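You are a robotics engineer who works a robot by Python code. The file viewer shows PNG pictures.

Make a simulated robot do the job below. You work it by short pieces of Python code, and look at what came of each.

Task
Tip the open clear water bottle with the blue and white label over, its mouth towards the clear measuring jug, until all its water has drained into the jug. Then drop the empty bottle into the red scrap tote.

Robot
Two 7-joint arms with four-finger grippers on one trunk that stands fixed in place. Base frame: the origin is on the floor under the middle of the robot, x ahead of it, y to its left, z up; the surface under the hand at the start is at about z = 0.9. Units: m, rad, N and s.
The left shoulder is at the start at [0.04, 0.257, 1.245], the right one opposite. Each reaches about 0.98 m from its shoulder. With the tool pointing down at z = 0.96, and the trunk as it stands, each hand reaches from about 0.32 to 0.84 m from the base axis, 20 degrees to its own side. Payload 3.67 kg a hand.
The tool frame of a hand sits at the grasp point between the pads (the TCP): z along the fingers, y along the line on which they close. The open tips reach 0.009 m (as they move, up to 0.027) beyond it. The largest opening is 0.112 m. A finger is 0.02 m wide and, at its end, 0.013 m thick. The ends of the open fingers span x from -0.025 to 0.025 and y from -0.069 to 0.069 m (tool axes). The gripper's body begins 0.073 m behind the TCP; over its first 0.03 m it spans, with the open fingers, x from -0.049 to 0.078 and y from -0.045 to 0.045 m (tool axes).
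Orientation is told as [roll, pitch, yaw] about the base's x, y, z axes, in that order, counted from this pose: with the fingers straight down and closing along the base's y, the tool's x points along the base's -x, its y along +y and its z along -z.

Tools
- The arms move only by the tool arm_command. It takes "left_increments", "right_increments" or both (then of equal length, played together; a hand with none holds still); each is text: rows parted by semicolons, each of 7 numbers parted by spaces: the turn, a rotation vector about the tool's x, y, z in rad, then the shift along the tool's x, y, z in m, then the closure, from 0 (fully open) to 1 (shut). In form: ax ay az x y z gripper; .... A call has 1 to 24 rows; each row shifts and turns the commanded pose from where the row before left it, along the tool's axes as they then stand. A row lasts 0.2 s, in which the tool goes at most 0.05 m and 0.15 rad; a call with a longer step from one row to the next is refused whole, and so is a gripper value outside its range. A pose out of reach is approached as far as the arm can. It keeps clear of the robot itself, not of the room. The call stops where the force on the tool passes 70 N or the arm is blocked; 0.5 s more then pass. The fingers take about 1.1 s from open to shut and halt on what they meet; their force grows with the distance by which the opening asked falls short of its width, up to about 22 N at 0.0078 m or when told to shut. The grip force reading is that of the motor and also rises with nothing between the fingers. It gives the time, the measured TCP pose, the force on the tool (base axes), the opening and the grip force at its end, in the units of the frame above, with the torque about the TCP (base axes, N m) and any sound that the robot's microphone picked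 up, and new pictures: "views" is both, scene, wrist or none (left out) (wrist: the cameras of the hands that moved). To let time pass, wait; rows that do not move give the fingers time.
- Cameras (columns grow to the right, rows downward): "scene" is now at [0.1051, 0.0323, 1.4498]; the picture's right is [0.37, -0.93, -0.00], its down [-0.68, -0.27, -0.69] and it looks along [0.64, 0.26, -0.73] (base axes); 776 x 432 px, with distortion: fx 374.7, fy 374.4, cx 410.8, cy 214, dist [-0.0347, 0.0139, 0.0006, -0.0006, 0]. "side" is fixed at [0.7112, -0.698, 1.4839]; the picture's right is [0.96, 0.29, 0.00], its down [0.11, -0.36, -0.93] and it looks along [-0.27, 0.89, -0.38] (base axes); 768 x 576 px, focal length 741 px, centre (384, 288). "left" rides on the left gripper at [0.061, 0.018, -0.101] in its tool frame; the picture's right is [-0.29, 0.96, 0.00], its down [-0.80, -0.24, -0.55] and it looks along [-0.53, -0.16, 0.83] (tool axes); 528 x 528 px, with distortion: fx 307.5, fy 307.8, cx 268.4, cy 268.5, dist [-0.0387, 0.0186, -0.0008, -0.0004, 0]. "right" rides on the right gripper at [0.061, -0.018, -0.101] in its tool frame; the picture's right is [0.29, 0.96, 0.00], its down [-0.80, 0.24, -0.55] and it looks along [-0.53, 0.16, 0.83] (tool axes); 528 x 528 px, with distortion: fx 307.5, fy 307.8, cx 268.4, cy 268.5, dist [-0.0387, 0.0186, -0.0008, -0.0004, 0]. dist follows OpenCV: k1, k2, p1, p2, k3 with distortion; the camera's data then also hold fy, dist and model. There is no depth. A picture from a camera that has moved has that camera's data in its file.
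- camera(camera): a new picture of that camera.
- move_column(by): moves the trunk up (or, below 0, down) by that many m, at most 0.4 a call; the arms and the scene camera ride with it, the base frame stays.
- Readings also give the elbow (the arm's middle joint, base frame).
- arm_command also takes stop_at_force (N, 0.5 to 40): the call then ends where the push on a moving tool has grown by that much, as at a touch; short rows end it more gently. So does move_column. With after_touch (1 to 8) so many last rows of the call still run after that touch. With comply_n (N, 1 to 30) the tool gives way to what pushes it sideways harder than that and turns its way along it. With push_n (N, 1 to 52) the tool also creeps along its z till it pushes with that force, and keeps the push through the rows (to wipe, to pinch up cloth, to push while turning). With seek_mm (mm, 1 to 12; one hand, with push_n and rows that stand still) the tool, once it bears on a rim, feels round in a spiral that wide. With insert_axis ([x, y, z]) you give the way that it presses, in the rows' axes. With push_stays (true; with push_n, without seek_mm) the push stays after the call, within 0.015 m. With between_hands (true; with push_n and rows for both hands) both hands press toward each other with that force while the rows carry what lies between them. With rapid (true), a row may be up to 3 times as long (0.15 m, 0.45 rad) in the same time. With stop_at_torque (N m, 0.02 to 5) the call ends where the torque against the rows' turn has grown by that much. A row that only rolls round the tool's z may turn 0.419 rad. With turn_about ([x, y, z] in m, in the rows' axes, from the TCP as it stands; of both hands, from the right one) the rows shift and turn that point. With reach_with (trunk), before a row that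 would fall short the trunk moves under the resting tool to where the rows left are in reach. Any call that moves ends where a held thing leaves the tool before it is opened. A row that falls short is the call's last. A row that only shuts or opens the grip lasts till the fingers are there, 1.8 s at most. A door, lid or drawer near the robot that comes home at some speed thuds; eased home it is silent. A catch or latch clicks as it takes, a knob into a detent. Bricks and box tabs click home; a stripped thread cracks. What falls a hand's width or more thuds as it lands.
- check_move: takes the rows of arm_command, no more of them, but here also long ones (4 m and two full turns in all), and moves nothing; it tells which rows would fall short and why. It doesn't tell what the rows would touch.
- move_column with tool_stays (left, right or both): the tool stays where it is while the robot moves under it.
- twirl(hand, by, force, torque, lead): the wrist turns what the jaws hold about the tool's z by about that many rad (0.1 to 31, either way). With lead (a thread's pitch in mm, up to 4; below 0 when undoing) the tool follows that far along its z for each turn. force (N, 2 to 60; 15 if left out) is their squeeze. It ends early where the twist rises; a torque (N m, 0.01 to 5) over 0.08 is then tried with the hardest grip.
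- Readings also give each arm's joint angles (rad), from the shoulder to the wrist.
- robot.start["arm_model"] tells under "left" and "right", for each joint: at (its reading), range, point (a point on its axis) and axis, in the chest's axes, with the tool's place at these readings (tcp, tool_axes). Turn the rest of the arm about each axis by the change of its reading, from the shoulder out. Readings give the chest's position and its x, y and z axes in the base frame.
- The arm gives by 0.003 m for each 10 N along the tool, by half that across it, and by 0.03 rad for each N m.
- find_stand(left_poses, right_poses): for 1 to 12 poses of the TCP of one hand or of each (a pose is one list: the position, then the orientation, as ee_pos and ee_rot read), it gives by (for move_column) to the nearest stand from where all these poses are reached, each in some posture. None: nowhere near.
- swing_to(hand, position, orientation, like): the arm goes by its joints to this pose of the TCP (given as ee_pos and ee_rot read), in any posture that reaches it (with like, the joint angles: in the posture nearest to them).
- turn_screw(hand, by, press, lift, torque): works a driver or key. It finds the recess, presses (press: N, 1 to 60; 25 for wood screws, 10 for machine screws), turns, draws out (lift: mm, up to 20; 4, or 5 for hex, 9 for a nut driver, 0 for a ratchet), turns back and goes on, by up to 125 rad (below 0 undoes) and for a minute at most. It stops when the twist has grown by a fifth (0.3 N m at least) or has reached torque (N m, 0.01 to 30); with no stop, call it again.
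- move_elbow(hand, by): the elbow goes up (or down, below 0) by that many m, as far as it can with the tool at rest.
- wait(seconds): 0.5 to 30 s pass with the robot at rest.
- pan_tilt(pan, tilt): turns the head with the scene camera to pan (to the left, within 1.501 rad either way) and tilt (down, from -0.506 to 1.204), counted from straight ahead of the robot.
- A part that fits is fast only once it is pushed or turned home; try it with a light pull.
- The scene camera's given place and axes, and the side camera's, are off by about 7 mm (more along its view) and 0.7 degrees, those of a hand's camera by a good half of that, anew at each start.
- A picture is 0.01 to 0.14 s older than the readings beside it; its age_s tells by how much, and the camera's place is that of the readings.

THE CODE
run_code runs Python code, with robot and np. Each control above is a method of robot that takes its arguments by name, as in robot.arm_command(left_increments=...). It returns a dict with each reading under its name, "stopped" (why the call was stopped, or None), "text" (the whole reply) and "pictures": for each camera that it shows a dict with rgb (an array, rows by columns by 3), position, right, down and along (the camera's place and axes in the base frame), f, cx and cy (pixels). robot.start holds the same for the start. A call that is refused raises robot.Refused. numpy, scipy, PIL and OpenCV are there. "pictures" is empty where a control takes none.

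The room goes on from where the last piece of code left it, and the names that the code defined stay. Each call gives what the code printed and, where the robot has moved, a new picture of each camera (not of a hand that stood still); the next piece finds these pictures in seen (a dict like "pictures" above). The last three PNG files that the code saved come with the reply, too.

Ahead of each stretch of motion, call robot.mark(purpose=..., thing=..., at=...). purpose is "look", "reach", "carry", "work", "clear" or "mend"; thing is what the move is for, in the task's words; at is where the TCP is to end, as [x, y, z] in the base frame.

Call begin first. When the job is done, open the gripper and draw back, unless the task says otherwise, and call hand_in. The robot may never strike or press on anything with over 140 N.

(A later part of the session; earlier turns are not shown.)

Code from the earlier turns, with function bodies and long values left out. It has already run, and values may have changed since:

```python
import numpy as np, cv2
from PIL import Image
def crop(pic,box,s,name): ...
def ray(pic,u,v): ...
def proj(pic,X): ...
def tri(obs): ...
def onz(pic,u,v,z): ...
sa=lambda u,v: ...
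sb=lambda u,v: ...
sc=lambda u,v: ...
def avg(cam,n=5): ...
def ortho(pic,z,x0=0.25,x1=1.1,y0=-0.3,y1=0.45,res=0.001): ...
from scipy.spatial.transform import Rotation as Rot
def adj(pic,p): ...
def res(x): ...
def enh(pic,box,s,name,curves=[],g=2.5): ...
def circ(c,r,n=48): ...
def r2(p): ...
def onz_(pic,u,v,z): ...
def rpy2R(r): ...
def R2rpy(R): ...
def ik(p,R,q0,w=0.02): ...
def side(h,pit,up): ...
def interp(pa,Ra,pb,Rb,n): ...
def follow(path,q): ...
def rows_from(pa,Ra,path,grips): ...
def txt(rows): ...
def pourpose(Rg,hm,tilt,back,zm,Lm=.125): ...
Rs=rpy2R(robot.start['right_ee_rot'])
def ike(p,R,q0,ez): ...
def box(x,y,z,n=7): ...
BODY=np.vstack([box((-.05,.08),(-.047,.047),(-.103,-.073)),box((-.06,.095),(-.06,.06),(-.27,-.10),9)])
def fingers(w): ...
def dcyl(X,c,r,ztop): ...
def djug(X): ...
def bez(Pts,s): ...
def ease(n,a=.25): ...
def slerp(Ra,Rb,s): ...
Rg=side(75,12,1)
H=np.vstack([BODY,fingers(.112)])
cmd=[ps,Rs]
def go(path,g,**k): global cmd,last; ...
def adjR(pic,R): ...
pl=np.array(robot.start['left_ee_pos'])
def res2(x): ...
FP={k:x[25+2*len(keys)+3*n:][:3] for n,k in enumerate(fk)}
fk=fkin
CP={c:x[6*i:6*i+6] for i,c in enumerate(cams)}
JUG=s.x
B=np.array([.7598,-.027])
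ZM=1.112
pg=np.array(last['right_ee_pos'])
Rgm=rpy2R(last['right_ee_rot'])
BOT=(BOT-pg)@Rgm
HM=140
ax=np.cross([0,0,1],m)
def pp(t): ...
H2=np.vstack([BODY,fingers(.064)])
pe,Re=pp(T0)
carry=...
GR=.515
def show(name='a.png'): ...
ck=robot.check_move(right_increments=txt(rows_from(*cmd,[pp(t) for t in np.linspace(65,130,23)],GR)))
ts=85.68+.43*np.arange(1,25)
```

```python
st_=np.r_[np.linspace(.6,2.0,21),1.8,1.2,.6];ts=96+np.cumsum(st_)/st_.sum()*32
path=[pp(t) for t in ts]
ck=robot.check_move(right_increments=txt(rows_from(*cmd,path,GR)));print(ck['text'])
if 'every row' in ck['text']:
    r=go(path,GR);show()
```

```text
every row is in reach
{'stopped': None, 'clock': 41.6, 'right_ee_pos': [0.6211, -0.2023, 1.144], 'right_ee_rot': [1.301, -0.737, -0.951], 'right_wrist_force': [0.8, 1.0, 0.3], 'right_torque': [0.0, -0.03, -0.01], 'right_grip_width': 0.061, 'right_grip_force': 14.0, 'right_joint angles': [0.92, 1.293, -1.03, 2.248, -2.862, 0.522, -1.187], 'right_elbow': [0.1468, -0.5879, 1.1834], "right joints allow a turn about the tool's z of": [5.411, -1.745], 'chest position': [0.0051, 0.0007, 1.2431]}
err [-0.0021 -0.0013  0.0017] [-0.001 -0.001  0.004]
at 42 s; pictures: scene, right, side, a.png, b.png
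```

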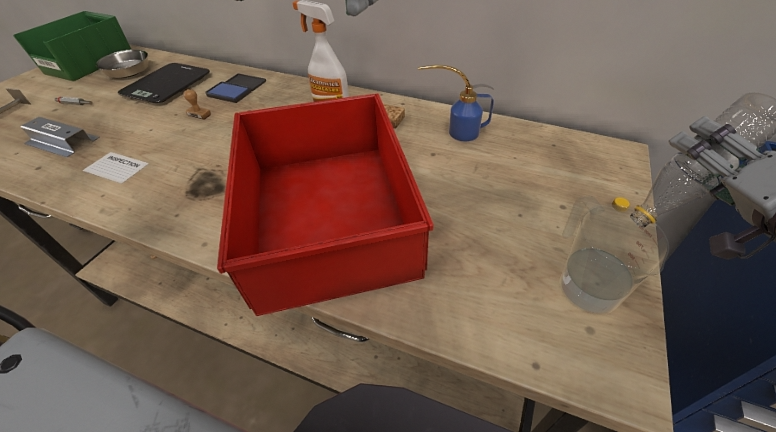

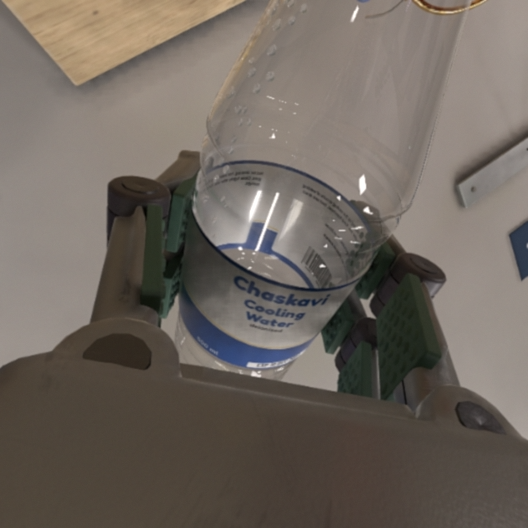

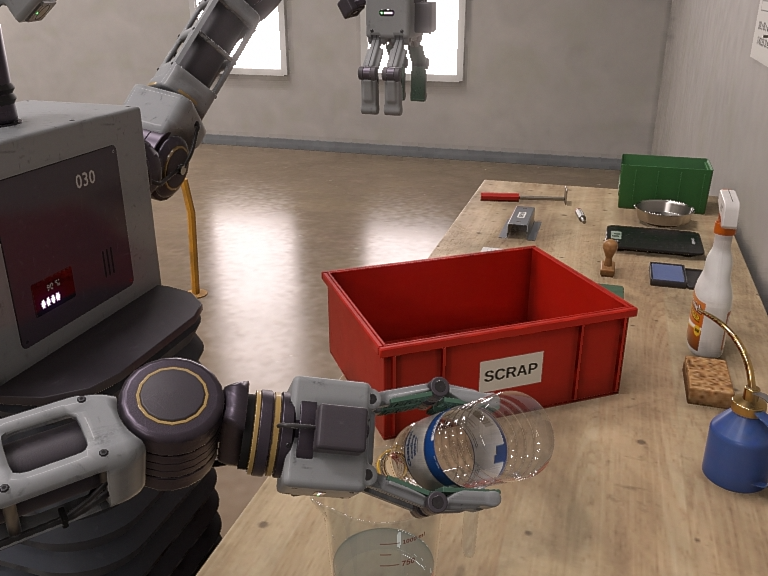

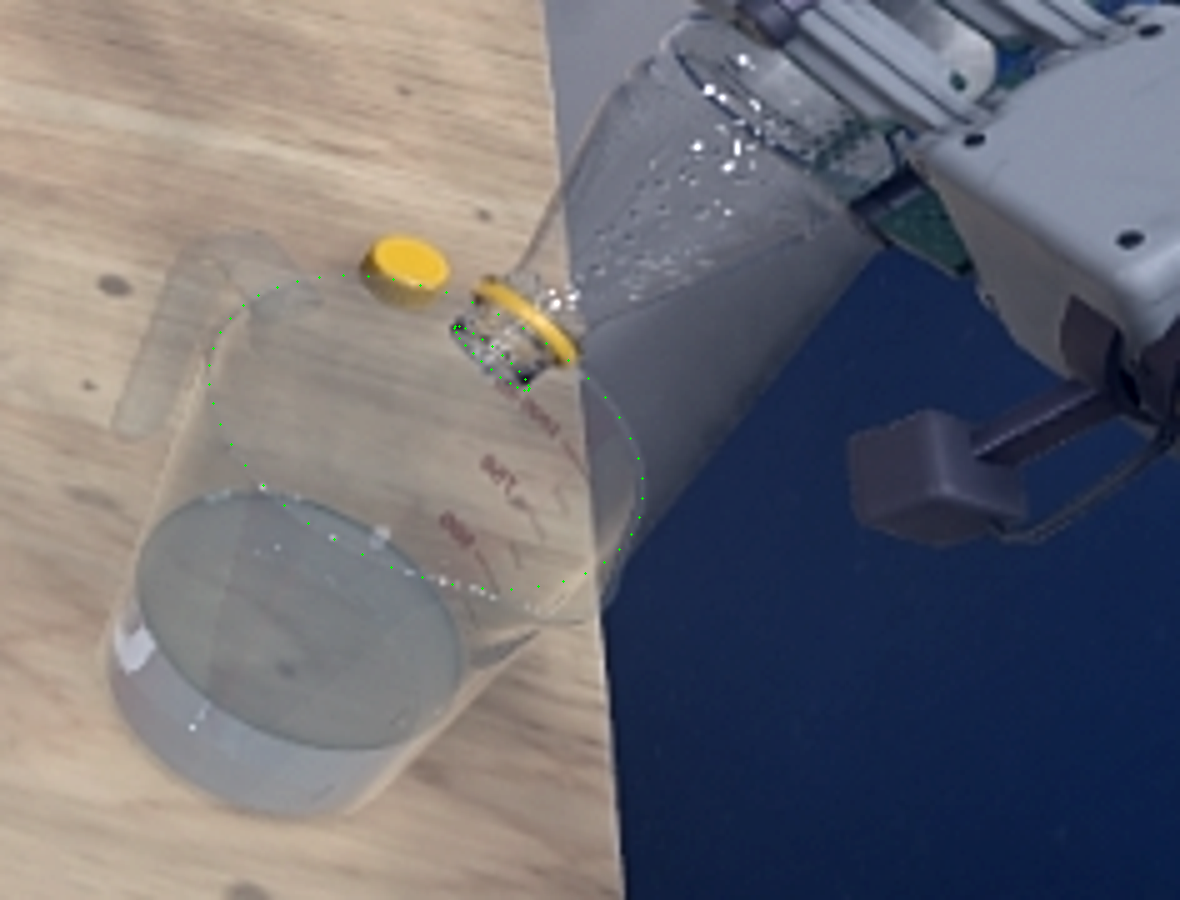

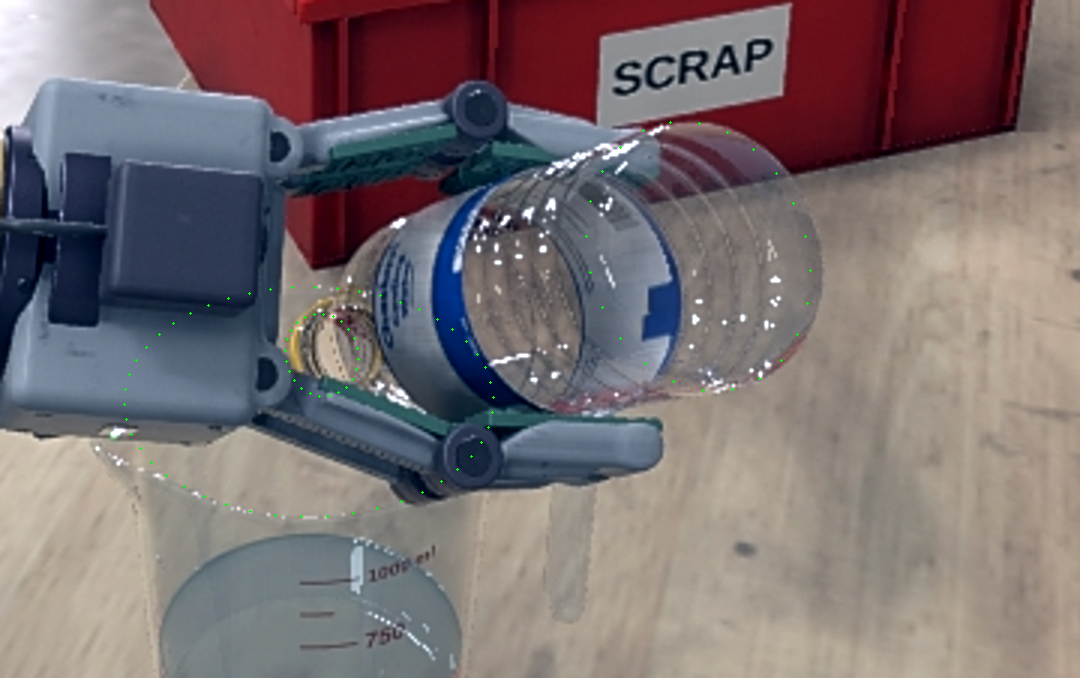

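```python
w=robot.wait(seconds=3);print({k:w[k] for k in w if 'force' in k})
im=[robot.camera(camera='scene')['pictures']['scene']['rgb'][150:330,540:740] for _ in range(2)]
Image.fromarray(np.hstack(im)).resize((1600,720),Image.BICUBIC).save('a.png')
TC=np.mean([FP[k] for k in('FR','FL','BR','BL')],0);U=FP['BR']-FP['FR'];U[2]=0;U/=np.linalg.norm(U);V=np.cross([0,0,1],U)
def dtote(X):
    u=abs((X-TC)@U)-.188;v=abs((X-TC)@V)-.138
    sd=np.hypot(np.maximum(u,0),np.maximum(v,0))+np.minimum(np.maximum(u,v),0)
    return np.hypot(np.maximum(abs(sd)-.012,0),np.maximum(X[:,2]-1.046,0)).min()
def ori(hm,tilt,spin):
    return Rot.from_euler('z',hm-HM,degrees=True).as_matrix()@Rot.from_rotvec(ax*np.radians(tilt)).as_matrix()@Rot.from_euler('z',spin,degrees=True).as_matrix()@Rg
LH=pl+H@Rs.T
OV=np.array([.56,.345,1.10]);DR=np.array([.548,.375,.985])
v_=np.r_[.05,.1,.15,.25,.4,.6,.8,np.ones(12),.9,.75,.55,.35,.15];ss=np.cumsum(v_)/v_.sum()
tl=128-43*np.r_[ease(9,.25),np.ones(15)]
p1=[(bez([cmd[0],(.63,-.05,1.15),(.575,.27,1.135),OV],s),ori(140+30*s,t,2*s)) for s,t in zip(ss,tl)]
p2=[(bez([OV,(.55,.372,1.07),DR],s),ori(170,85+3*s,2+20*s)) for s in ease(8,.35)]
q=np.array(last['right_joint angles'])
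for p,R in p1+p2:
    q,e=ik(p,R,q);pt=fk(q)[2];armp=np.linspace(pt[3],pt[5],12)
    X=np.vstack([p+BOT@R.T,p+H2@R.T])
    print(p.round(3),'jug %.3f tote %.3f left %.3f'%(djug(X),dtote(X),np.linalg.norm(armp[:,None]-LH[None],axis=2).min()-.06),q.round(2),round(e,3))
print(R[:,2],(p+H@R.T)[:,2].min(),dtote(p+H@R.T))
for pa in (rows_from(*cmd,p1,GR),):print(np.linalg.norm(pa[:,:3],axis=1).max(),np.linalg.norm(pa[:,3:6],axis=1).max())
print(robot.check_move(right_increments=txt(rows_from(*cmd,(p1+p2)[1::2],GR)))['text'])
```

```text
{'left_wrist_force': [0.5, -0.4, -0.3], 'left_mean force': [0.16, 0.01, 0.11], 'left_grip_force': 0.1, 'right_wrist_force': [0.2, -0.2, -0.2], 'right_mean force': [0.0, 0.04, -0.32], 'right_grip_force': 13.5}
[ 0.623 -0.2    1.142] jug 0.014 tote 0.274 left 0.436 [ 0.93  1.27 -1.04  2.22 -2.83  0.52 -1.2 ] 0.0
[ 0.623 -0.197  1.142] jug 0.021 tote 0.269 left 0.435 [ 0.96  1.27 -1.05  2.22 -2.73  0.53 -1.21] 0.0
[ 0.624 -0.193  1.143] jug 0.033 tote 0.262 left 0.433 [ 1.    1.26 -1.06  2.2  -2.57  0.53 -1.24] 0.0
[ 0.624 -0.186  1.143] jug 0.042 tote 0.255 left 0.430 [ 1.03  1.25 -1.07  2.18 -2.42  0.54 -1.27] 0.0
[ 0.624 -0.174  1.143] jug 0.046 tote 0.245 left 0.424 [ 1.06  1.22 -1.08  2.16 -2.28  0.56 -1.29] 0.0
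[ 0.624 -0.156  1.144] jug 0.040 tote 0.232 left 0.413 [ 1.09  1.18 -1.08  2.14 -2.16  0.59 -1.3 ] 0.0
[ 0.623 -0.13   1.144] jug 0.039 tote 0.215 left 0.396 [ 1.11  1.11 -1.08  2.1  -2.06  0.63 -1.3 ] 0.0
[ 0.621 -0.096  1.144] jug 0.038 tote 0.192 left 0.370 [ 1.13  1.03 -1.09  2.08 -2.02  0.67 -1.27] 0.0
[ 0.618 -0.059  1.144] jug 0.039 tote 0.166 left 0.340 [ 1.15  0.95 -1.11  2.06 -2.05  0.7  -1.24] 0.0
[ 0.614 -0.022  1.143] jug 0.050 tote 0.140 left 0.307 [ 1.16  0.86 -1.12  2.04 -2.1   0.73 -1.2 ] 0.0
[0.61  0.017 1.142] jug 0.064 tote 0.117 left 0.274 [ 1.17  0.77 -1.14  2.01 -2.15  0.75 -1.18] 0.0
[0.606 0.055 1.14 ] jug 0.083 tote 0.101 left 0.240 [ 1.18  0.67 -1.17  1.97 -2.18  0.77 -1.15] 0.0
[0.601 0.094 1.138] jug 0.089 tote 0.089 left 0.208 [ 1.19  0.58 -1.19  1.93 -2.22  0.78 -1.14] 0.0
[0.595 0.132 1.135] jug 0.104 tote 0.062 left 0.176 [ 1.21  0.49 -1.21  1.88 -2.24  0.79 -1.13] 0.0
[0.59  0.168 1.132] jug 0.122 tote 0.034 left 0.146 [ 1.22  0.4  -1.23  1.82 -2.26  0.79 -1.13] 0.0
[0.585 0.203 1.128] jug 0.137 tote 0.022 left 0.120 [ 1.22  0.32 -1.25  1.76 -2.27  0.78 -1.14] 0.0
[0.579 0.236 1.124] jug 0.150 tote 0.018 left 0.097 [ 1.23  0.24 -1.27  1.69 -2.27  0.77 -1.15] 0.0
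[0.574 0.266 1.12 ] jug 0.161 tote 0.014 left 0.079 [ 1.24  0.17 -1.29  1.63 -2.26  0.75 -1.18] 0.0
[0.57  0.293 1.115] jug 0.170 tote 0.018 left 0.067 [ 1.25  0.11 -1.3   1.56 -2.24  0.73 -1.21] 0.0
[0.566 0.314 1.11 ] jug 0.178 tote 0.029 left 0.061 [ 1.25  0.06 -1.31  1.5  -2.21  0.71 -1.25] 0.0
[0.563 0.328 1.106] jug 0.185 tote 0.028 left 0.060 [ 1.26  0.02 -1.32  1.46 -2.19  0.69 -1.28] 0.0
[0.561 0.338 1.103] jug 0.189 tote 0.028 left 0.060 [ 1.26 -0.   -1.33  1.43 -2.16  0.68 -1.31] 0.0
[0.56  0.343 1.101] jug 0.191 tote 0.030 left 0.061 [ 1.26 -0.02 -1.33  1.41 -2.15  0.67 -1.33] 0.0
[0.56  0.345 1.1  ] jug 0.191 tote 0.031 left 0.062 [ 1.26 -0.02 -1.33  1.4  -2.14  0.67 -1.34] 0.0
[0.559 0.347 1.098] jug 0.194 tote 0.031 left 0.061 [ 1.26 -0.03 -1.34  1.4  -2.14  0.68 -1.34] 0.0
[0.557 0.352 1.091] jug 0.202 tote 0.030 left 0.060 [ 1.27 -0.05 -1.35  1.37 -2.13  0.7  -1.35] 0.0
[0.555 0.359 1.076] jug 0.213 tote 0.028 left 0.062 [ 1.29 -0.09 -1.37  1.33 -2.12  0.74 -1.37] 0.0
[0.552 0.366 1.056] jug 0.223 tote 0.026 left 0.070 [ 1.29 -0.13 -1.4   1.28 -2.11  0.78 -1.39] 0.0
[0.55  0.371 1.032] jug 0.230 tote 0.011 left 0.083 [ 1.29 -0.17 -1.43  1.22 -2.1   0.8  -1.41] 0.0
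[0.549 0.374 1.007] jug 0.234 tote 0.006 left 0.098 [ 1.29 -0.2  -1.46  1.17 -2.09  0.83 -1.44] 0.0
[0.548 0.375 0.991] jug 0.237 tote 0.001 left 0.108 [ 1.28 -0.22 -1.48  1.14 -2.09  0.84 -1.45] 0.0
[0.548 0.375 0.985] jug 0.237 tote 0.002 left 0.112 [ 1.28 -0.23 -1.48  1.12 -2.09  0.84 -1.46] 0.0
[ 0.29588133  0.62521421 -0.7221921 ] 0.909156004381361 0.001987371674473975
0.11340648348562424 0.03900226986814734
every row is in reach
at 45 s; pictures: scene, side, a.png
```

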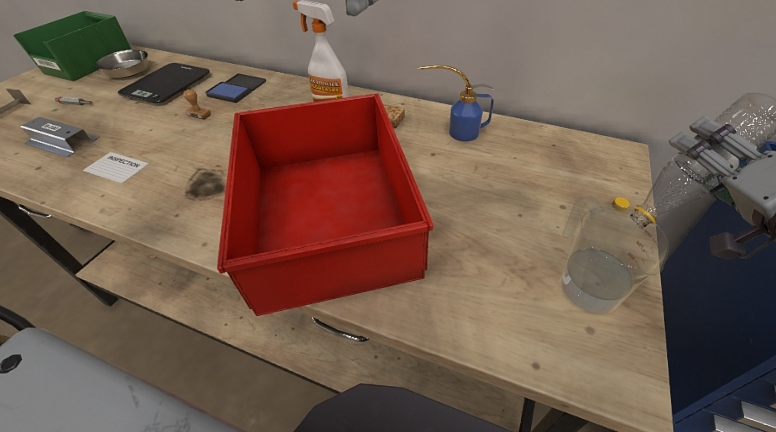

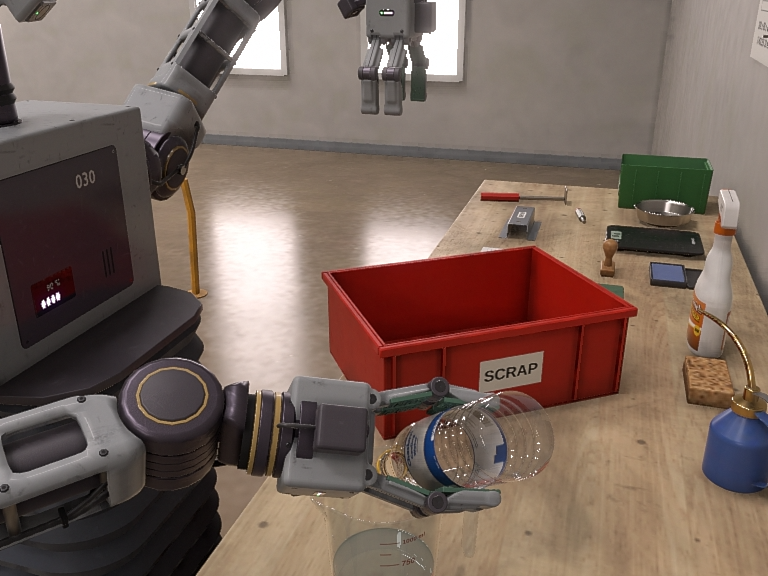

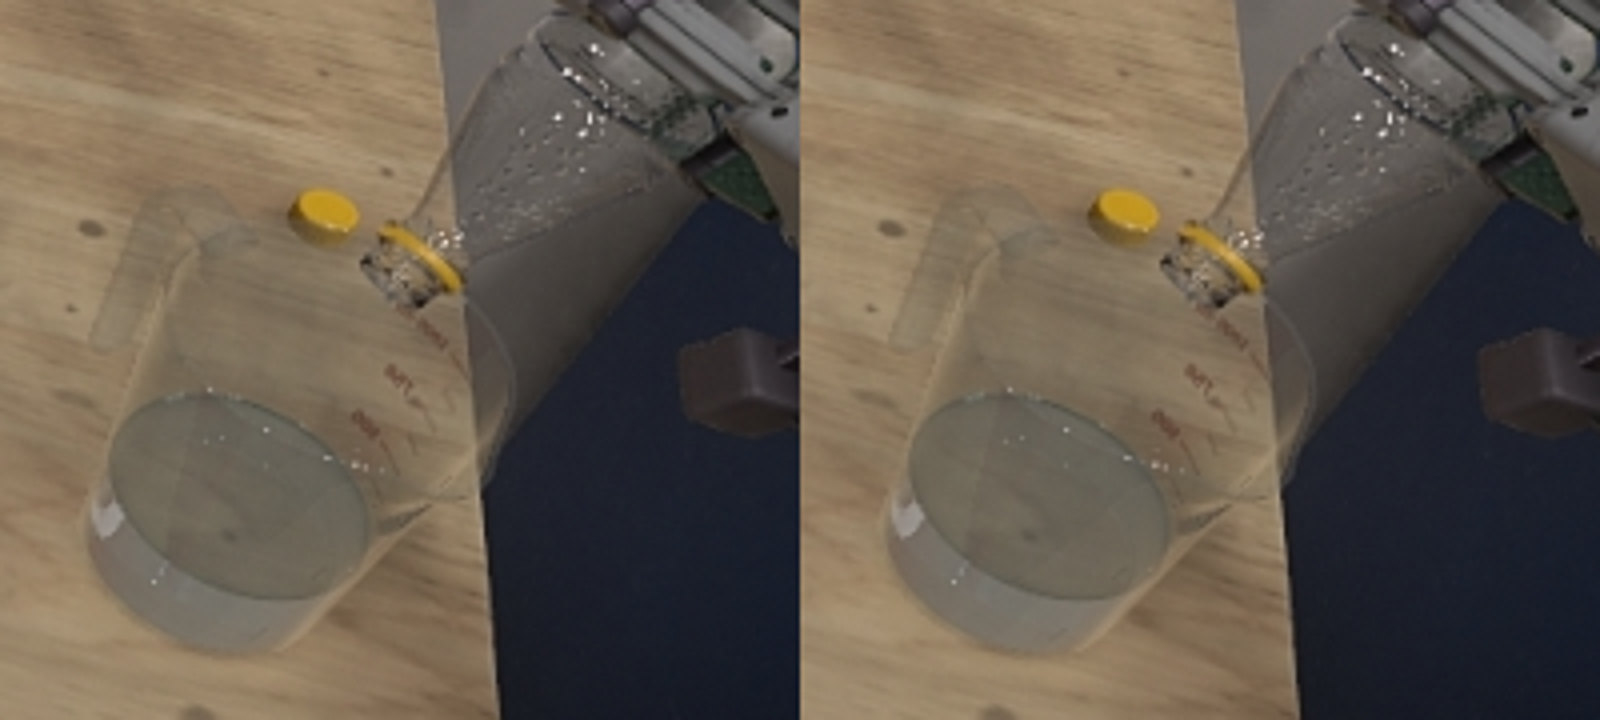

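```python
H3=np.vstack([BODY,fingers(.10)])
best=[]
for hm in (160,170,180):
  for sp in (22,30,36):
    R=ori(hm,88,sp)
    for X_ in np.arange(.50,.59,.01):
      for Y_ in np.arange(.35,.45,.01):
        p=np.array([X_,Y_,.99]);X=np.vstack([p+BOT[::3]@R.T,p+H3@R.T]);best.append((round(dtote(X),3),hm,sp,round(X_,2),round(Y_,2)))
for hm in (160,170,180):
  for sp in (22,30,36):print([tuple(map(float,b)) for b in sorted([b for b in best if b[1:3]==(hm,sp)],reverse=True)[:2]])
OV=np.array([.556,.375,1.105]);DR=np.array([.548,.405,.99])
p1=[(bez([cmd[0],(.63,-.05,1.155),(.585,.28,1.15),OV],s),ori(140+30*s,t,2*s)) for s,t in zip(ss,tl)]
p2=[(bez([OV,(.55,.40,1.075),DR],s),ori(170,85+3*s,2+28*s)) for s in ease(8,.35)]
q=np.array(last['right_joint angles'])
for i,(p,R) in enumerate(p1+p2):
    q,e=ik(p,R,q);pt=fk(q)[2];armp=np.linspace(pt[3],pt[5],12)
    X=np.vstack([p+BOT@R.T,p+H2@R.T])
    if i>12:print(p.round(3),'jug %.3f tote %.3f left %.3f'%(min(djug(X),djug(armp)-.06),dtote(X),np.linalg.norm(armp[:,None]-LH[None],axis=2).min()-.06),q.round(2),round(e,3),pt[3].round(2))
print(R[:,2],(p+H3@R.T)[:,2].min(),dtote(p+H3@R.T))
print(robot.check_move(right_increments=txt(rows_from(*cmd,(p1+p2)[1::2],GR)))['text'])
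```

```text
[(0.019, 160.0, 22.0, 0.55, 0.38), (0.017, 160.0, 22.0, 0.58, 0.4)]
[(0.023, 160.0, 30.0, 0.57, 0.39), (0.021, 160.0, 30.0, 0.58, 0.4)]
[(0.025, 160.0, 36.0, 0.56, 0.38), (0.024, 160.0, 36.0, 0.55, 0.37)]
[(0.017, 170.0, 22.0, 0.58, 0.42), (0.017, 170.0, 22.0, 0.57, 0.41)]
[(0.023, 170.0, 30.0, 0.55, 0.39), (0.022, 170.0, 30.0, 0.58, 0.41)]
[(0.026, 170.0, 36.0, 0.57, 0.4), (0.026, 170.0, 36.0, 0.54, 0.38)]
[(0.018, 180.0, 22.0, 0.57, 0.43), (0.018, 180.0, 22.0, 0.53, 0.4)]
[(0.026, 180.0, 30.0, 0.53, 0.39), (0.025, 180.0, 30.0, 0.57, 0.42)]
[(0.03, 180.0, 36.0, 0.55, 0.4), (0.029, 180.0, 36.0, 0.54, 0.39)]
[0.599 0.141 1.144] jug 0.101 tote 0.062 left 0.165 [ 1.23  0.46 -1.21  1.85 -2.24  0.8  -1.13] 0.0 [ 0.35 -0.39  1.14]
[0.593 0.179 1.141] jug 0.093 tote 0.038 left 0.133 [ 1.24  0.37 -1.23  1.79 -2.25  0.8  -1.13] 0.0 [ 0.36 -0.36  1.14]
[0.588 0.216 1.138] jug 0.087 tote 0.031 left 0.104 [ 1.25  0.28 -1.25  1.72 -2.26  0.79 -1.14] 0.0 [ 0.37 -0.33  1.14]
[0.582 0.252 1.134] jug 0.083 tote 0.027 left 0.079 [ 1.26  0.2  -1.27  1.65 -2.26  0.78 -1.15] 0.0 [ 0.38 -0.3   1.14]
[0.576 0.284 1.129] jug 0.080 tote 0.023 left 0.061 [ 1.26  0.12 -1.29  1.57 -2.25  0.76 -1.18] 0.0 [ 0.38 -0.27  1.15]
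[0.571 0.314 1.123] jug 0.079 tote 0.036 left 0.049 [ 1.27  0.05 -1.3   1.5  -2.23  0.73 -1.21] 0.0 [ 0.38 -0.24  1.15]
[0.566 0.338 1.118] jug 0.079 tote 0.040 left 0.045 [ 1.27 -0.01 -1.32  1.43 -2.21  0.71 -1.24] 0.0 [ 0.38 -0.22  1.15]
[0.562 0.355 1.113] jug 0.081 tote 0.044 left 0.047 [ 1.28 -0.05 -1.33  1.38 -2.19  0.69 -1.28] 0.0 [ 0.38 -0.21  1.15]
[0.559 0.366 1.109] jug 0.081 tote 0.049 left 0.050 [ 1.28 -0.08 -1.33  1.35 -2.17  0.68 -1.31] 0.0 [ 0.37 -0.2   1.15]
[0.557 0.372 1.106] jug 0.081 tote 0.052 left 0.052 [ 1.27 -0.1  -1.34  1.33 -2.15  0.67 -1.33] 0.0 [ 0.37 -0.19  1.15]
[0.556 0.375 1.105] jug 0.081 tote 0.052 left 0.053 [ 1.27 -0.1  -1.34  1.32 -2.15  0.67 -1.33] 0.0 [ 0.37 -0.19  1.15]
[0.556 0.377 1.103] jug 0.083 tote 0.052 left 0.052 [ 1.28 -0.11 -1.34  1.31 -2.14  0.68 -1.34] 0.0 [ 0.37 -0.19  1.15]
[0.554 0.381 1.096] jug 0.089 tote 0.052 left 0.050 [ 1.3  -0.14 -1.35  1.27 -2.12  0.72 -1.36] 0.0 [ 0.37 -0.18  1.16]
[0.553 0.389 1.081] jug 0.097 tote 0.047 left 0.050 [ 1.32 -0.19 -1.37  1.21 -2.08  0.77 -1.4 ] 0.0 [ 0.37 -0.16  1.17]
[0.551 0.395 1.061] jug 0.105 tote 0.028 left 0.055 [ 1.34 -0.25 -1.4   1.13 -2.05  0.83 -1.45] 0.0 [ 0.36 -0.14  1.17]
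[0.55  0.4   1.037] jug 0.113 tote 0.015 left 0.065 [ 1.34 -0.31 -1.42  1.04 -2.02  0.89 -1.49] 0.0 [ 0.36 -0.12  1.18]
[0.549 0.403 1.012] jug 0.122 tote 0.012 left 0.075 [ 1.34 -0.37 -1.45  0.94 -2.01  0.93 -1.54] 0.0 [ 0.35 -0.1   1.18]
[0.548 0.405 0.996] jug 0.131 tote 0.010 left 0.080 [ 1.41 -0.37 -1.57  0.94 -1.9   0.89 -1.51] 0.074 [ 0.35 -0.1   1.19]
[0.548 0.405 0.99 ] jug 0.129 tote 0.010 left 0.084 [ 1.4  -0.37 -1.57  0.94 -1.91  0.9  -1.52] 0.103 [ 0.35 -0.1   1.19]
[ 0.27451386  0.5212932  -0.80801952] 0.9232372185637574 0.035534661333316044
every row is in reach
at 45 s; pictures: scene, side
```

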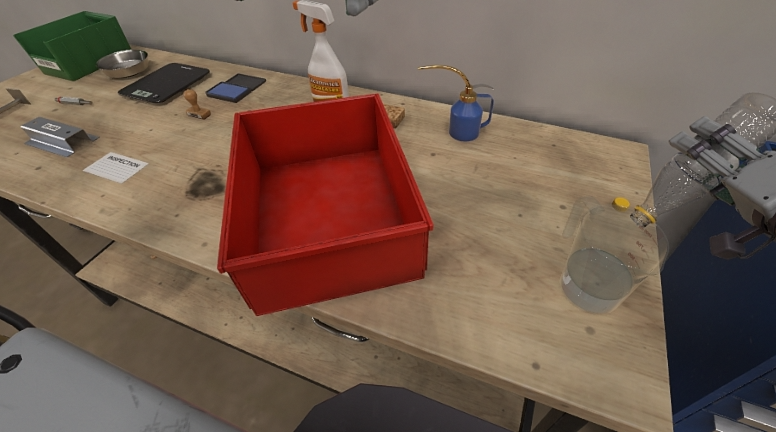

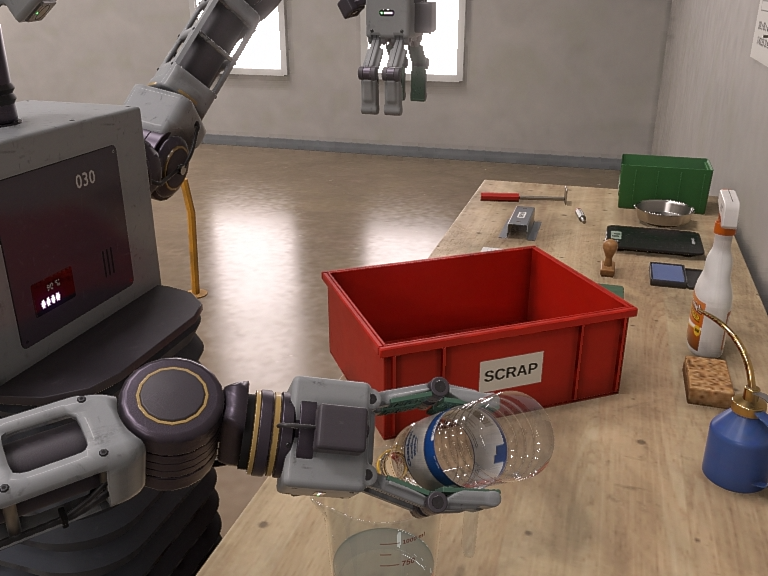

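```python
OV=np.array([.56,.365,1.105]);DR=np.array([.55,.39,.993])
p1=[(bez([cmd[0],(.63,-.05,1.158),(.59,.28,1.155),OV],s),ori(140+30*s,t,2*s)) for s,t in zip(ss,tl)]
p2=[(bez([OV,(.552,.387,1.075),DR],s),ori(170,85+3*s,2+28*s)) for s in ease(8,.35)]
print([round(float(dtote(np.vstack([p+BOT@R.T,p+H2@R.T]))),3) for p,R in (p1+p2)[12:]])
robot.mark(purpose='carry',thing='empty bottle to the red scrap tote',at=DR.tolist())
r=go(p1,GR)
print(robot.check_move(right_increments=txt(rows_from(*cmd,p2,GR)))['text'])
```

```text
[0.097, 0.066, 0.042, 0.034, 0.03, 0.025, 0.032, 0.039, 0.04, 0.042, 0.044, 0.045, 0.045, 0.044, 0.043, 0.038, 0.027, 0.025, 0.023, 0.023]
{'stopped': None, 'clock': 50.7, 'right_ee_pos': [0.5586, 0.3655, 1.106], 'right_ee_rot': [1.091, -0.013, -0.363], 'right_wrist_force': [0.5, 0.2, 0.0], 'right_torque': [0.02, 0.02, 0.02], 'right_grip_width': 0.061, 'right_grip_force': 13.9, 'right_joint angles': [1.274, -0.068, -1.333, 1.374, -2.164, 0.681, -1.314], 'right_elbow': [0.3722, -0.2002, 1.1509], "right joints allow a turn about the tool's z of": [2.094, -3.316], 'chest position': [0.0055, 0.0028, 1.2453]}
err [-0.0014  0.0005  0.001 ] [-0.003 -0.004 -0.002]
every row is in reach
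at 51 s; pictures: scene, right, side
```

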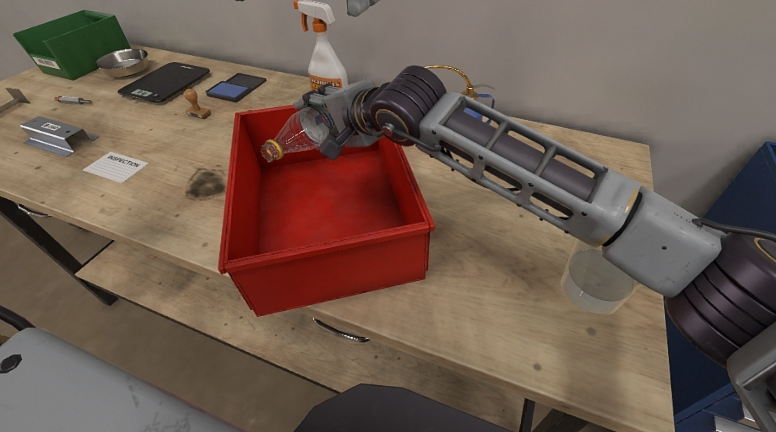

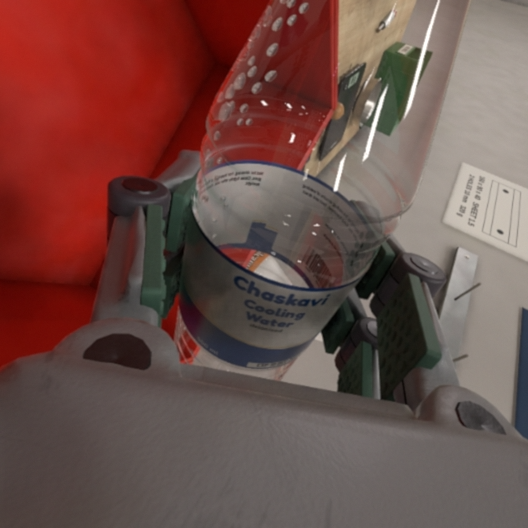

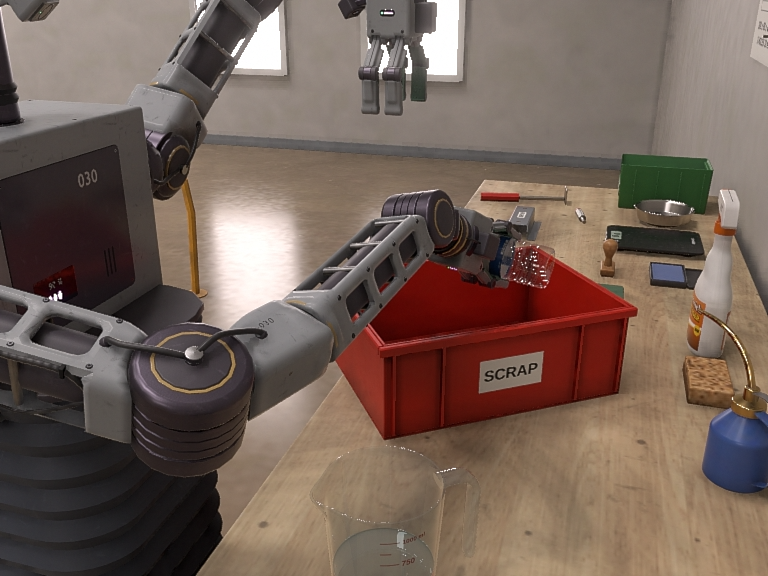

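```python
r=go(p2,GR)
if r['stopped'] is None and np.linalg.norm(np.array(r['right_ee_pos'])-DR)<.01:
    robot.mark(purpose='clear',thing='empty bottle dropped into the red scrap tote',at=DR.tolist())
    r=go([tuple(cmd)],.1);print(r['text'][:200])
```

```text
{'stopped': None, 'clock': 53.3, 'right_ee_pos': [0.5501, 0.3893, 0.9947], 'right_ee_rot': [0.613, -0.136, -0.3], 'right_wrist_force': [-0.4, 0.0, -0.1], 'right_torque': [0.0, 0.0, 0.01], 'right_grip_width': 0.061, 'right_grip_force': 13.8, 'right_joint angles': [1.361, -0.346, -1.491, 0.981, -1.988, 0.976, -1.518], 'right_elbow': [0.3537, -0.1072, 1.1816], "right joints allow a turn about the tool's z of": [2.094, -1.396], 'chest position': [0.0046, 0.0036, 1.2446]}
err [ 0.0001 -0.0007  0.0017] [-0.004  0.002 -0.005]
{'stopped': None, 'clock': 54.0, 'right_ee_pos': [0.55, 0.3888, 0.9948], 'right_ee_rot': [0.611, -0.135, -0.298], 'right_wrist_force': [-0.1, 0.0, 0.5], 'right_mean force': [0.35, 0.26, -0.14], 'right_torque': [-0.02, -0.01, -0.01], 'right_grip_width': 0.1005, 'right_grip_force': 0.1, 'right_joint angles': [1.361, -0.344, -1.491, 0.983, -1.988, 0.977, -1.518], 'right_elbow': [0.3537, -0.1072, 1.1816], "right joints allow a turn about the tool's z of": [2.094, -1.396], 'chest position': [0.0045, 0.0035, 1.2446]}
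err [ 0.     -0.0012  0.0018] [-0.005  0.003 -0.004]
clock: 54.0
left_ee_pos: [0.4337, 0.2658, 1.3438]
left_ee_rot: [-0.003, 0.002, -0.001]
left_wrist_force: [1.0, 0.2, -0.4]
left_mean force: [-0.08, -0.08, -0.12]
left_torque: [0.01, 0.02, 0.01]
left_gr
at 54 s; pictures: scene, right, side
```

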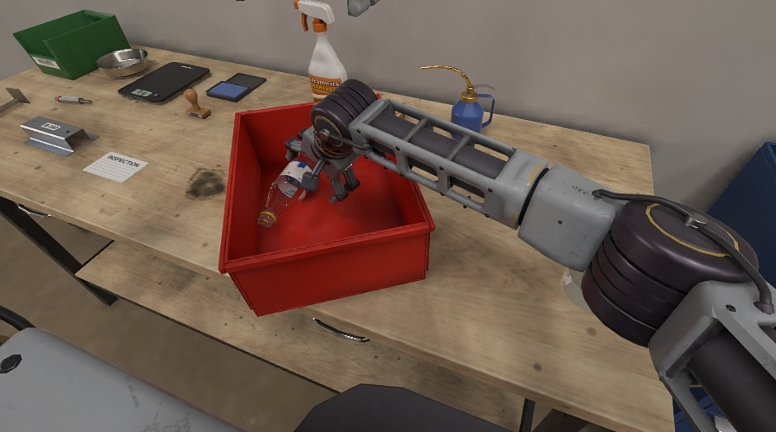

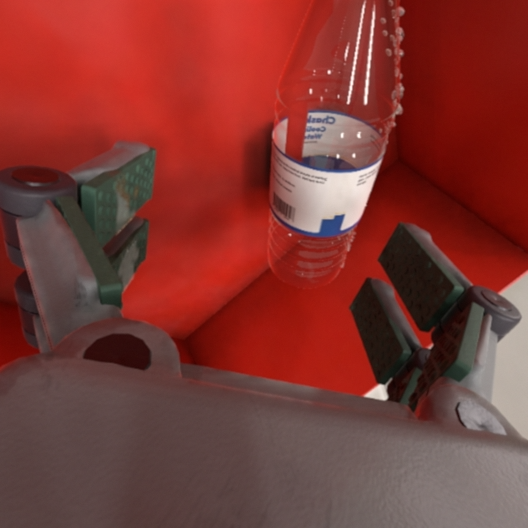

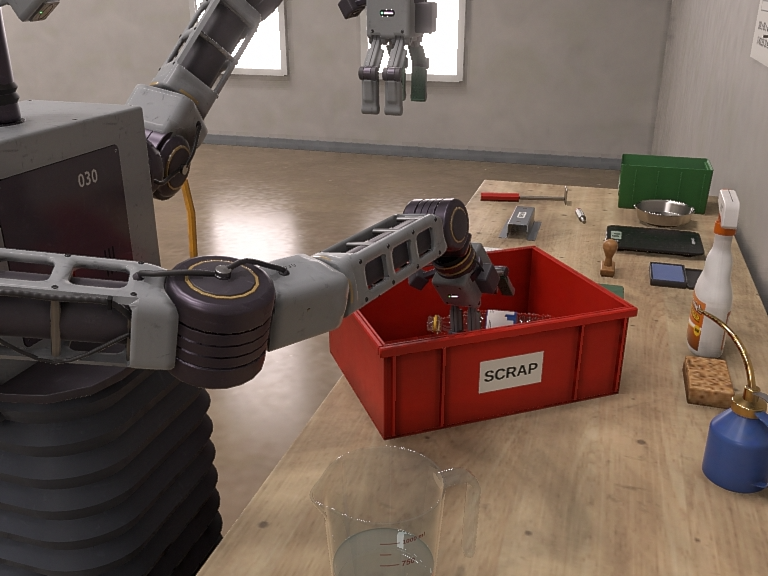

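```python
END=np.array([.61,.16,1.19])
p3=[(bez([DR,(.553,.375,1.11),(.59,.31,1.18),END],s),ori(170-10*s,88,30-22*min(1,1.4*s))) for s in ease(13,.3)]
q=np.array(last['right_joint angles']);cl=[]
for p,R in p3:
    q,e=ik(p,R,q);pt=fk(q)[2];armp=np.linspace(pt[3],pt[5],12)
    cl.append((dtote(p+H@R.T),np.linalg.norm(armp[:,None]-LH[None],axis=2).min()-.06,djug(armp)-.06))
cl=np.min(cl,0);print(cl)
if cl.min()>.018:
    robot.mark(purpose='clear',thing='red scrap tote',at=END.tolist())
    r=go(p3,[.1]*5+[0]*8)
    enh(avg('scene',3),(200,80,700,340),3,'a.png',[],1)
```

```text
[ 0.02274185 -0.00078957  0.11923455]
at 54 s; pictures: none, as the robot has not moved
```

```python
END=np.array([.61,.14,1.17])
p3=[(bez([DR,(.553,.385,1.10),(.59,.34,1.155),END],s),ori(170-10*s,88,30-30*min(1,1.9*s))) for s in ease(14,.3)]
q=np.array(last['right_joint angles']);cl=[]
for p,R in p3:
    q,e=ik(p,R,q);pt=fk(q)[2];armp=np.linspace(pt[3],pt[5],12)
    cl.append((dtote(p+H@R.T),np.linalg.norm(armp[:,None]-LH[None],axis=2).min()-.06,djug(armp)-.06))
print(np.round(cl,3));cl=np.min(cl,0)
if cl.min()>.018:
    robot.mark(purpose='clear',thing='red scrap tote',at=END.tolist())
    r=go(p3,[.1]*5+[0]*9)
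    enh(avg('scene',3),(200,80,700,340),3,'a.png',[],1)
```

```text
[[0.024 0.082 0.12 ]
 [0.024 0.076 0.117]
 [0.029 0.068 0.113]
 [0.037 0.058 0.107]
 [0.034 0.049 0.1  ]
 [0.031 0.045 0.091]
 [0.025 0.048 0.081]
 [0.018 0.049 0.082]
 [0.019 0.058 0.088]
 [0.027 0.083 0.096]
 [0.036 0.115 0.105]
 [0.056 0.143 0.112]
 [0.071 0.162 0.117]
 [0.076 0.168 0.119]]
{'stopped': None, 'clock': 58.0, 'right_ee_pos': [0.6077, 0.1401, 1.1714], 'right_ee_rot': [1.137, -0.052, -0.54], 'right_wrist_force': [0.7, -0.2, -0.5], 'right_torque': [-0.02, -0.02, 0.02], 'right_grip_width': 0.1122, 'right_grip_force': 0.0, 'right_joint angles': [1.311, 0.49, -1.237, 1.838, -2.129, 0.742, -1.22], 'right_elbow': [0.355, -0.3943, 1.1732], "right joints allow a turn about the tool's z of": [4.363, -3.142], 'chest position': [0.0053, 0.0018, 1.2435]}
err [-0.0023  0.0001  0.0014] [ 0.002  0.001 -0.001]
at 58 s; pictures: scene, right, side, a.png
```

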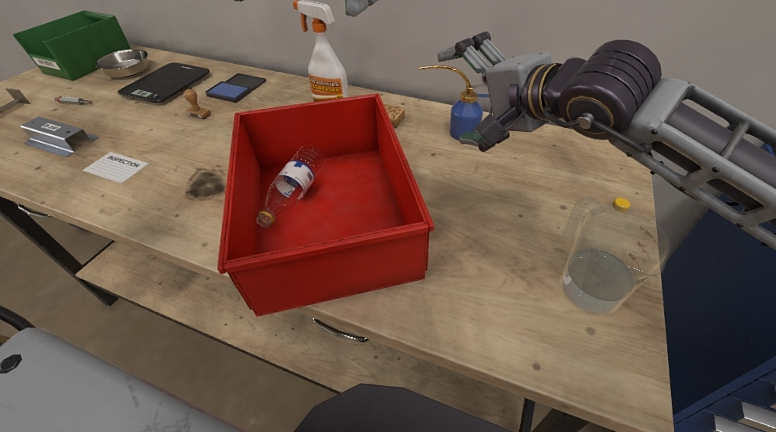

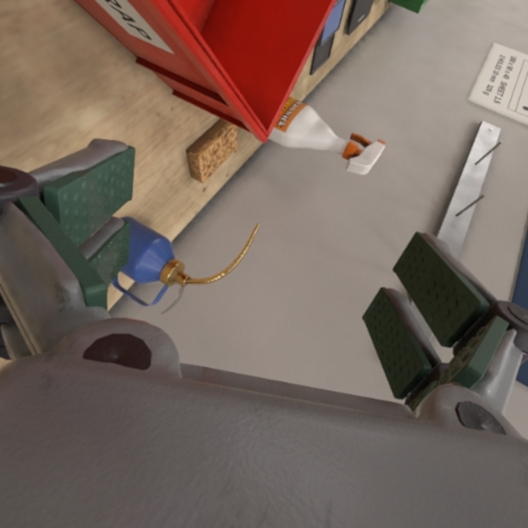

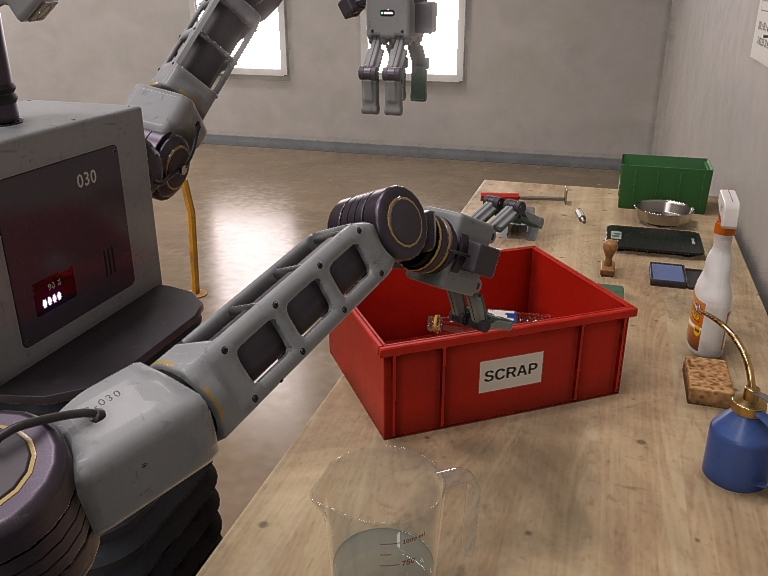

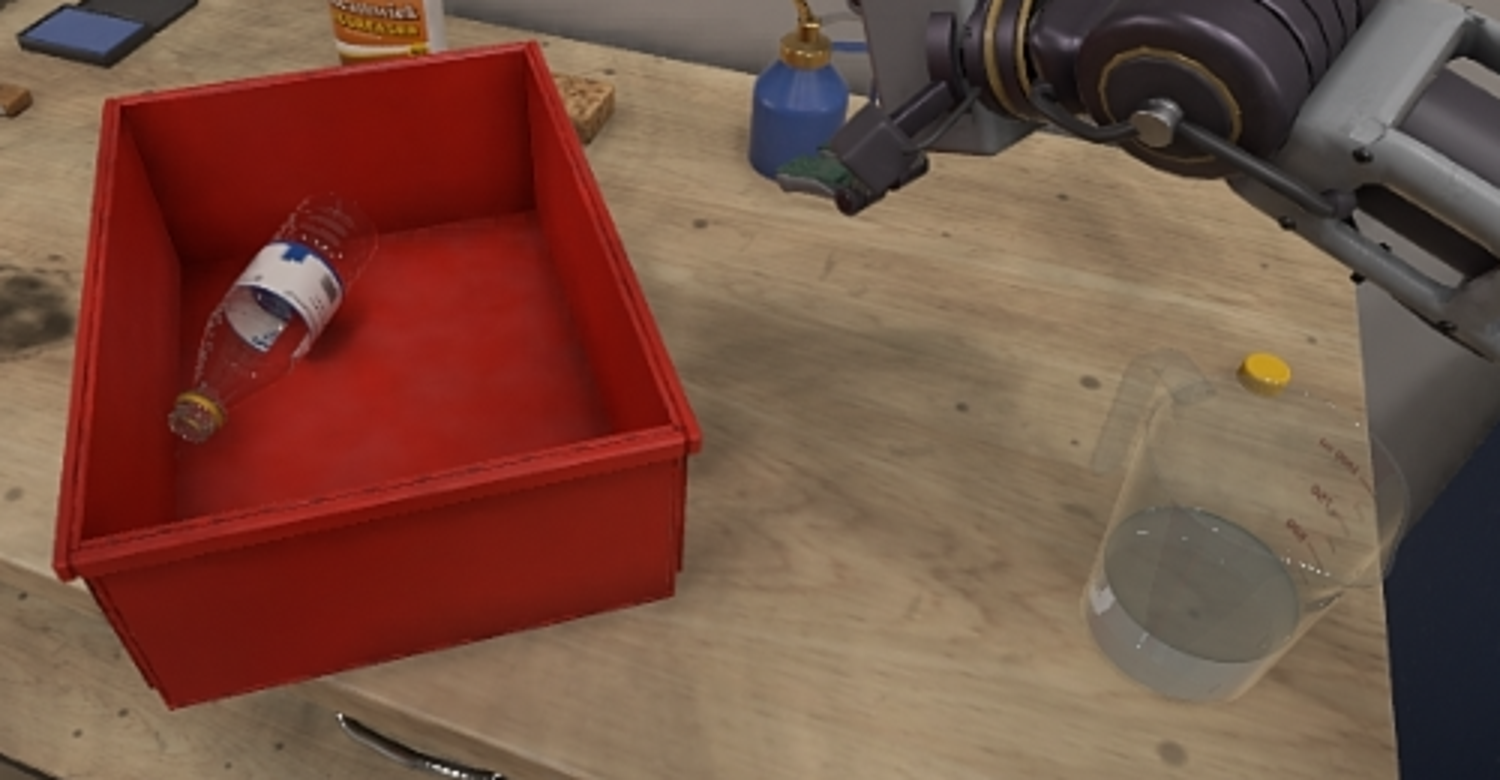

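Request:
hand_in()

```text
Handed in.
```

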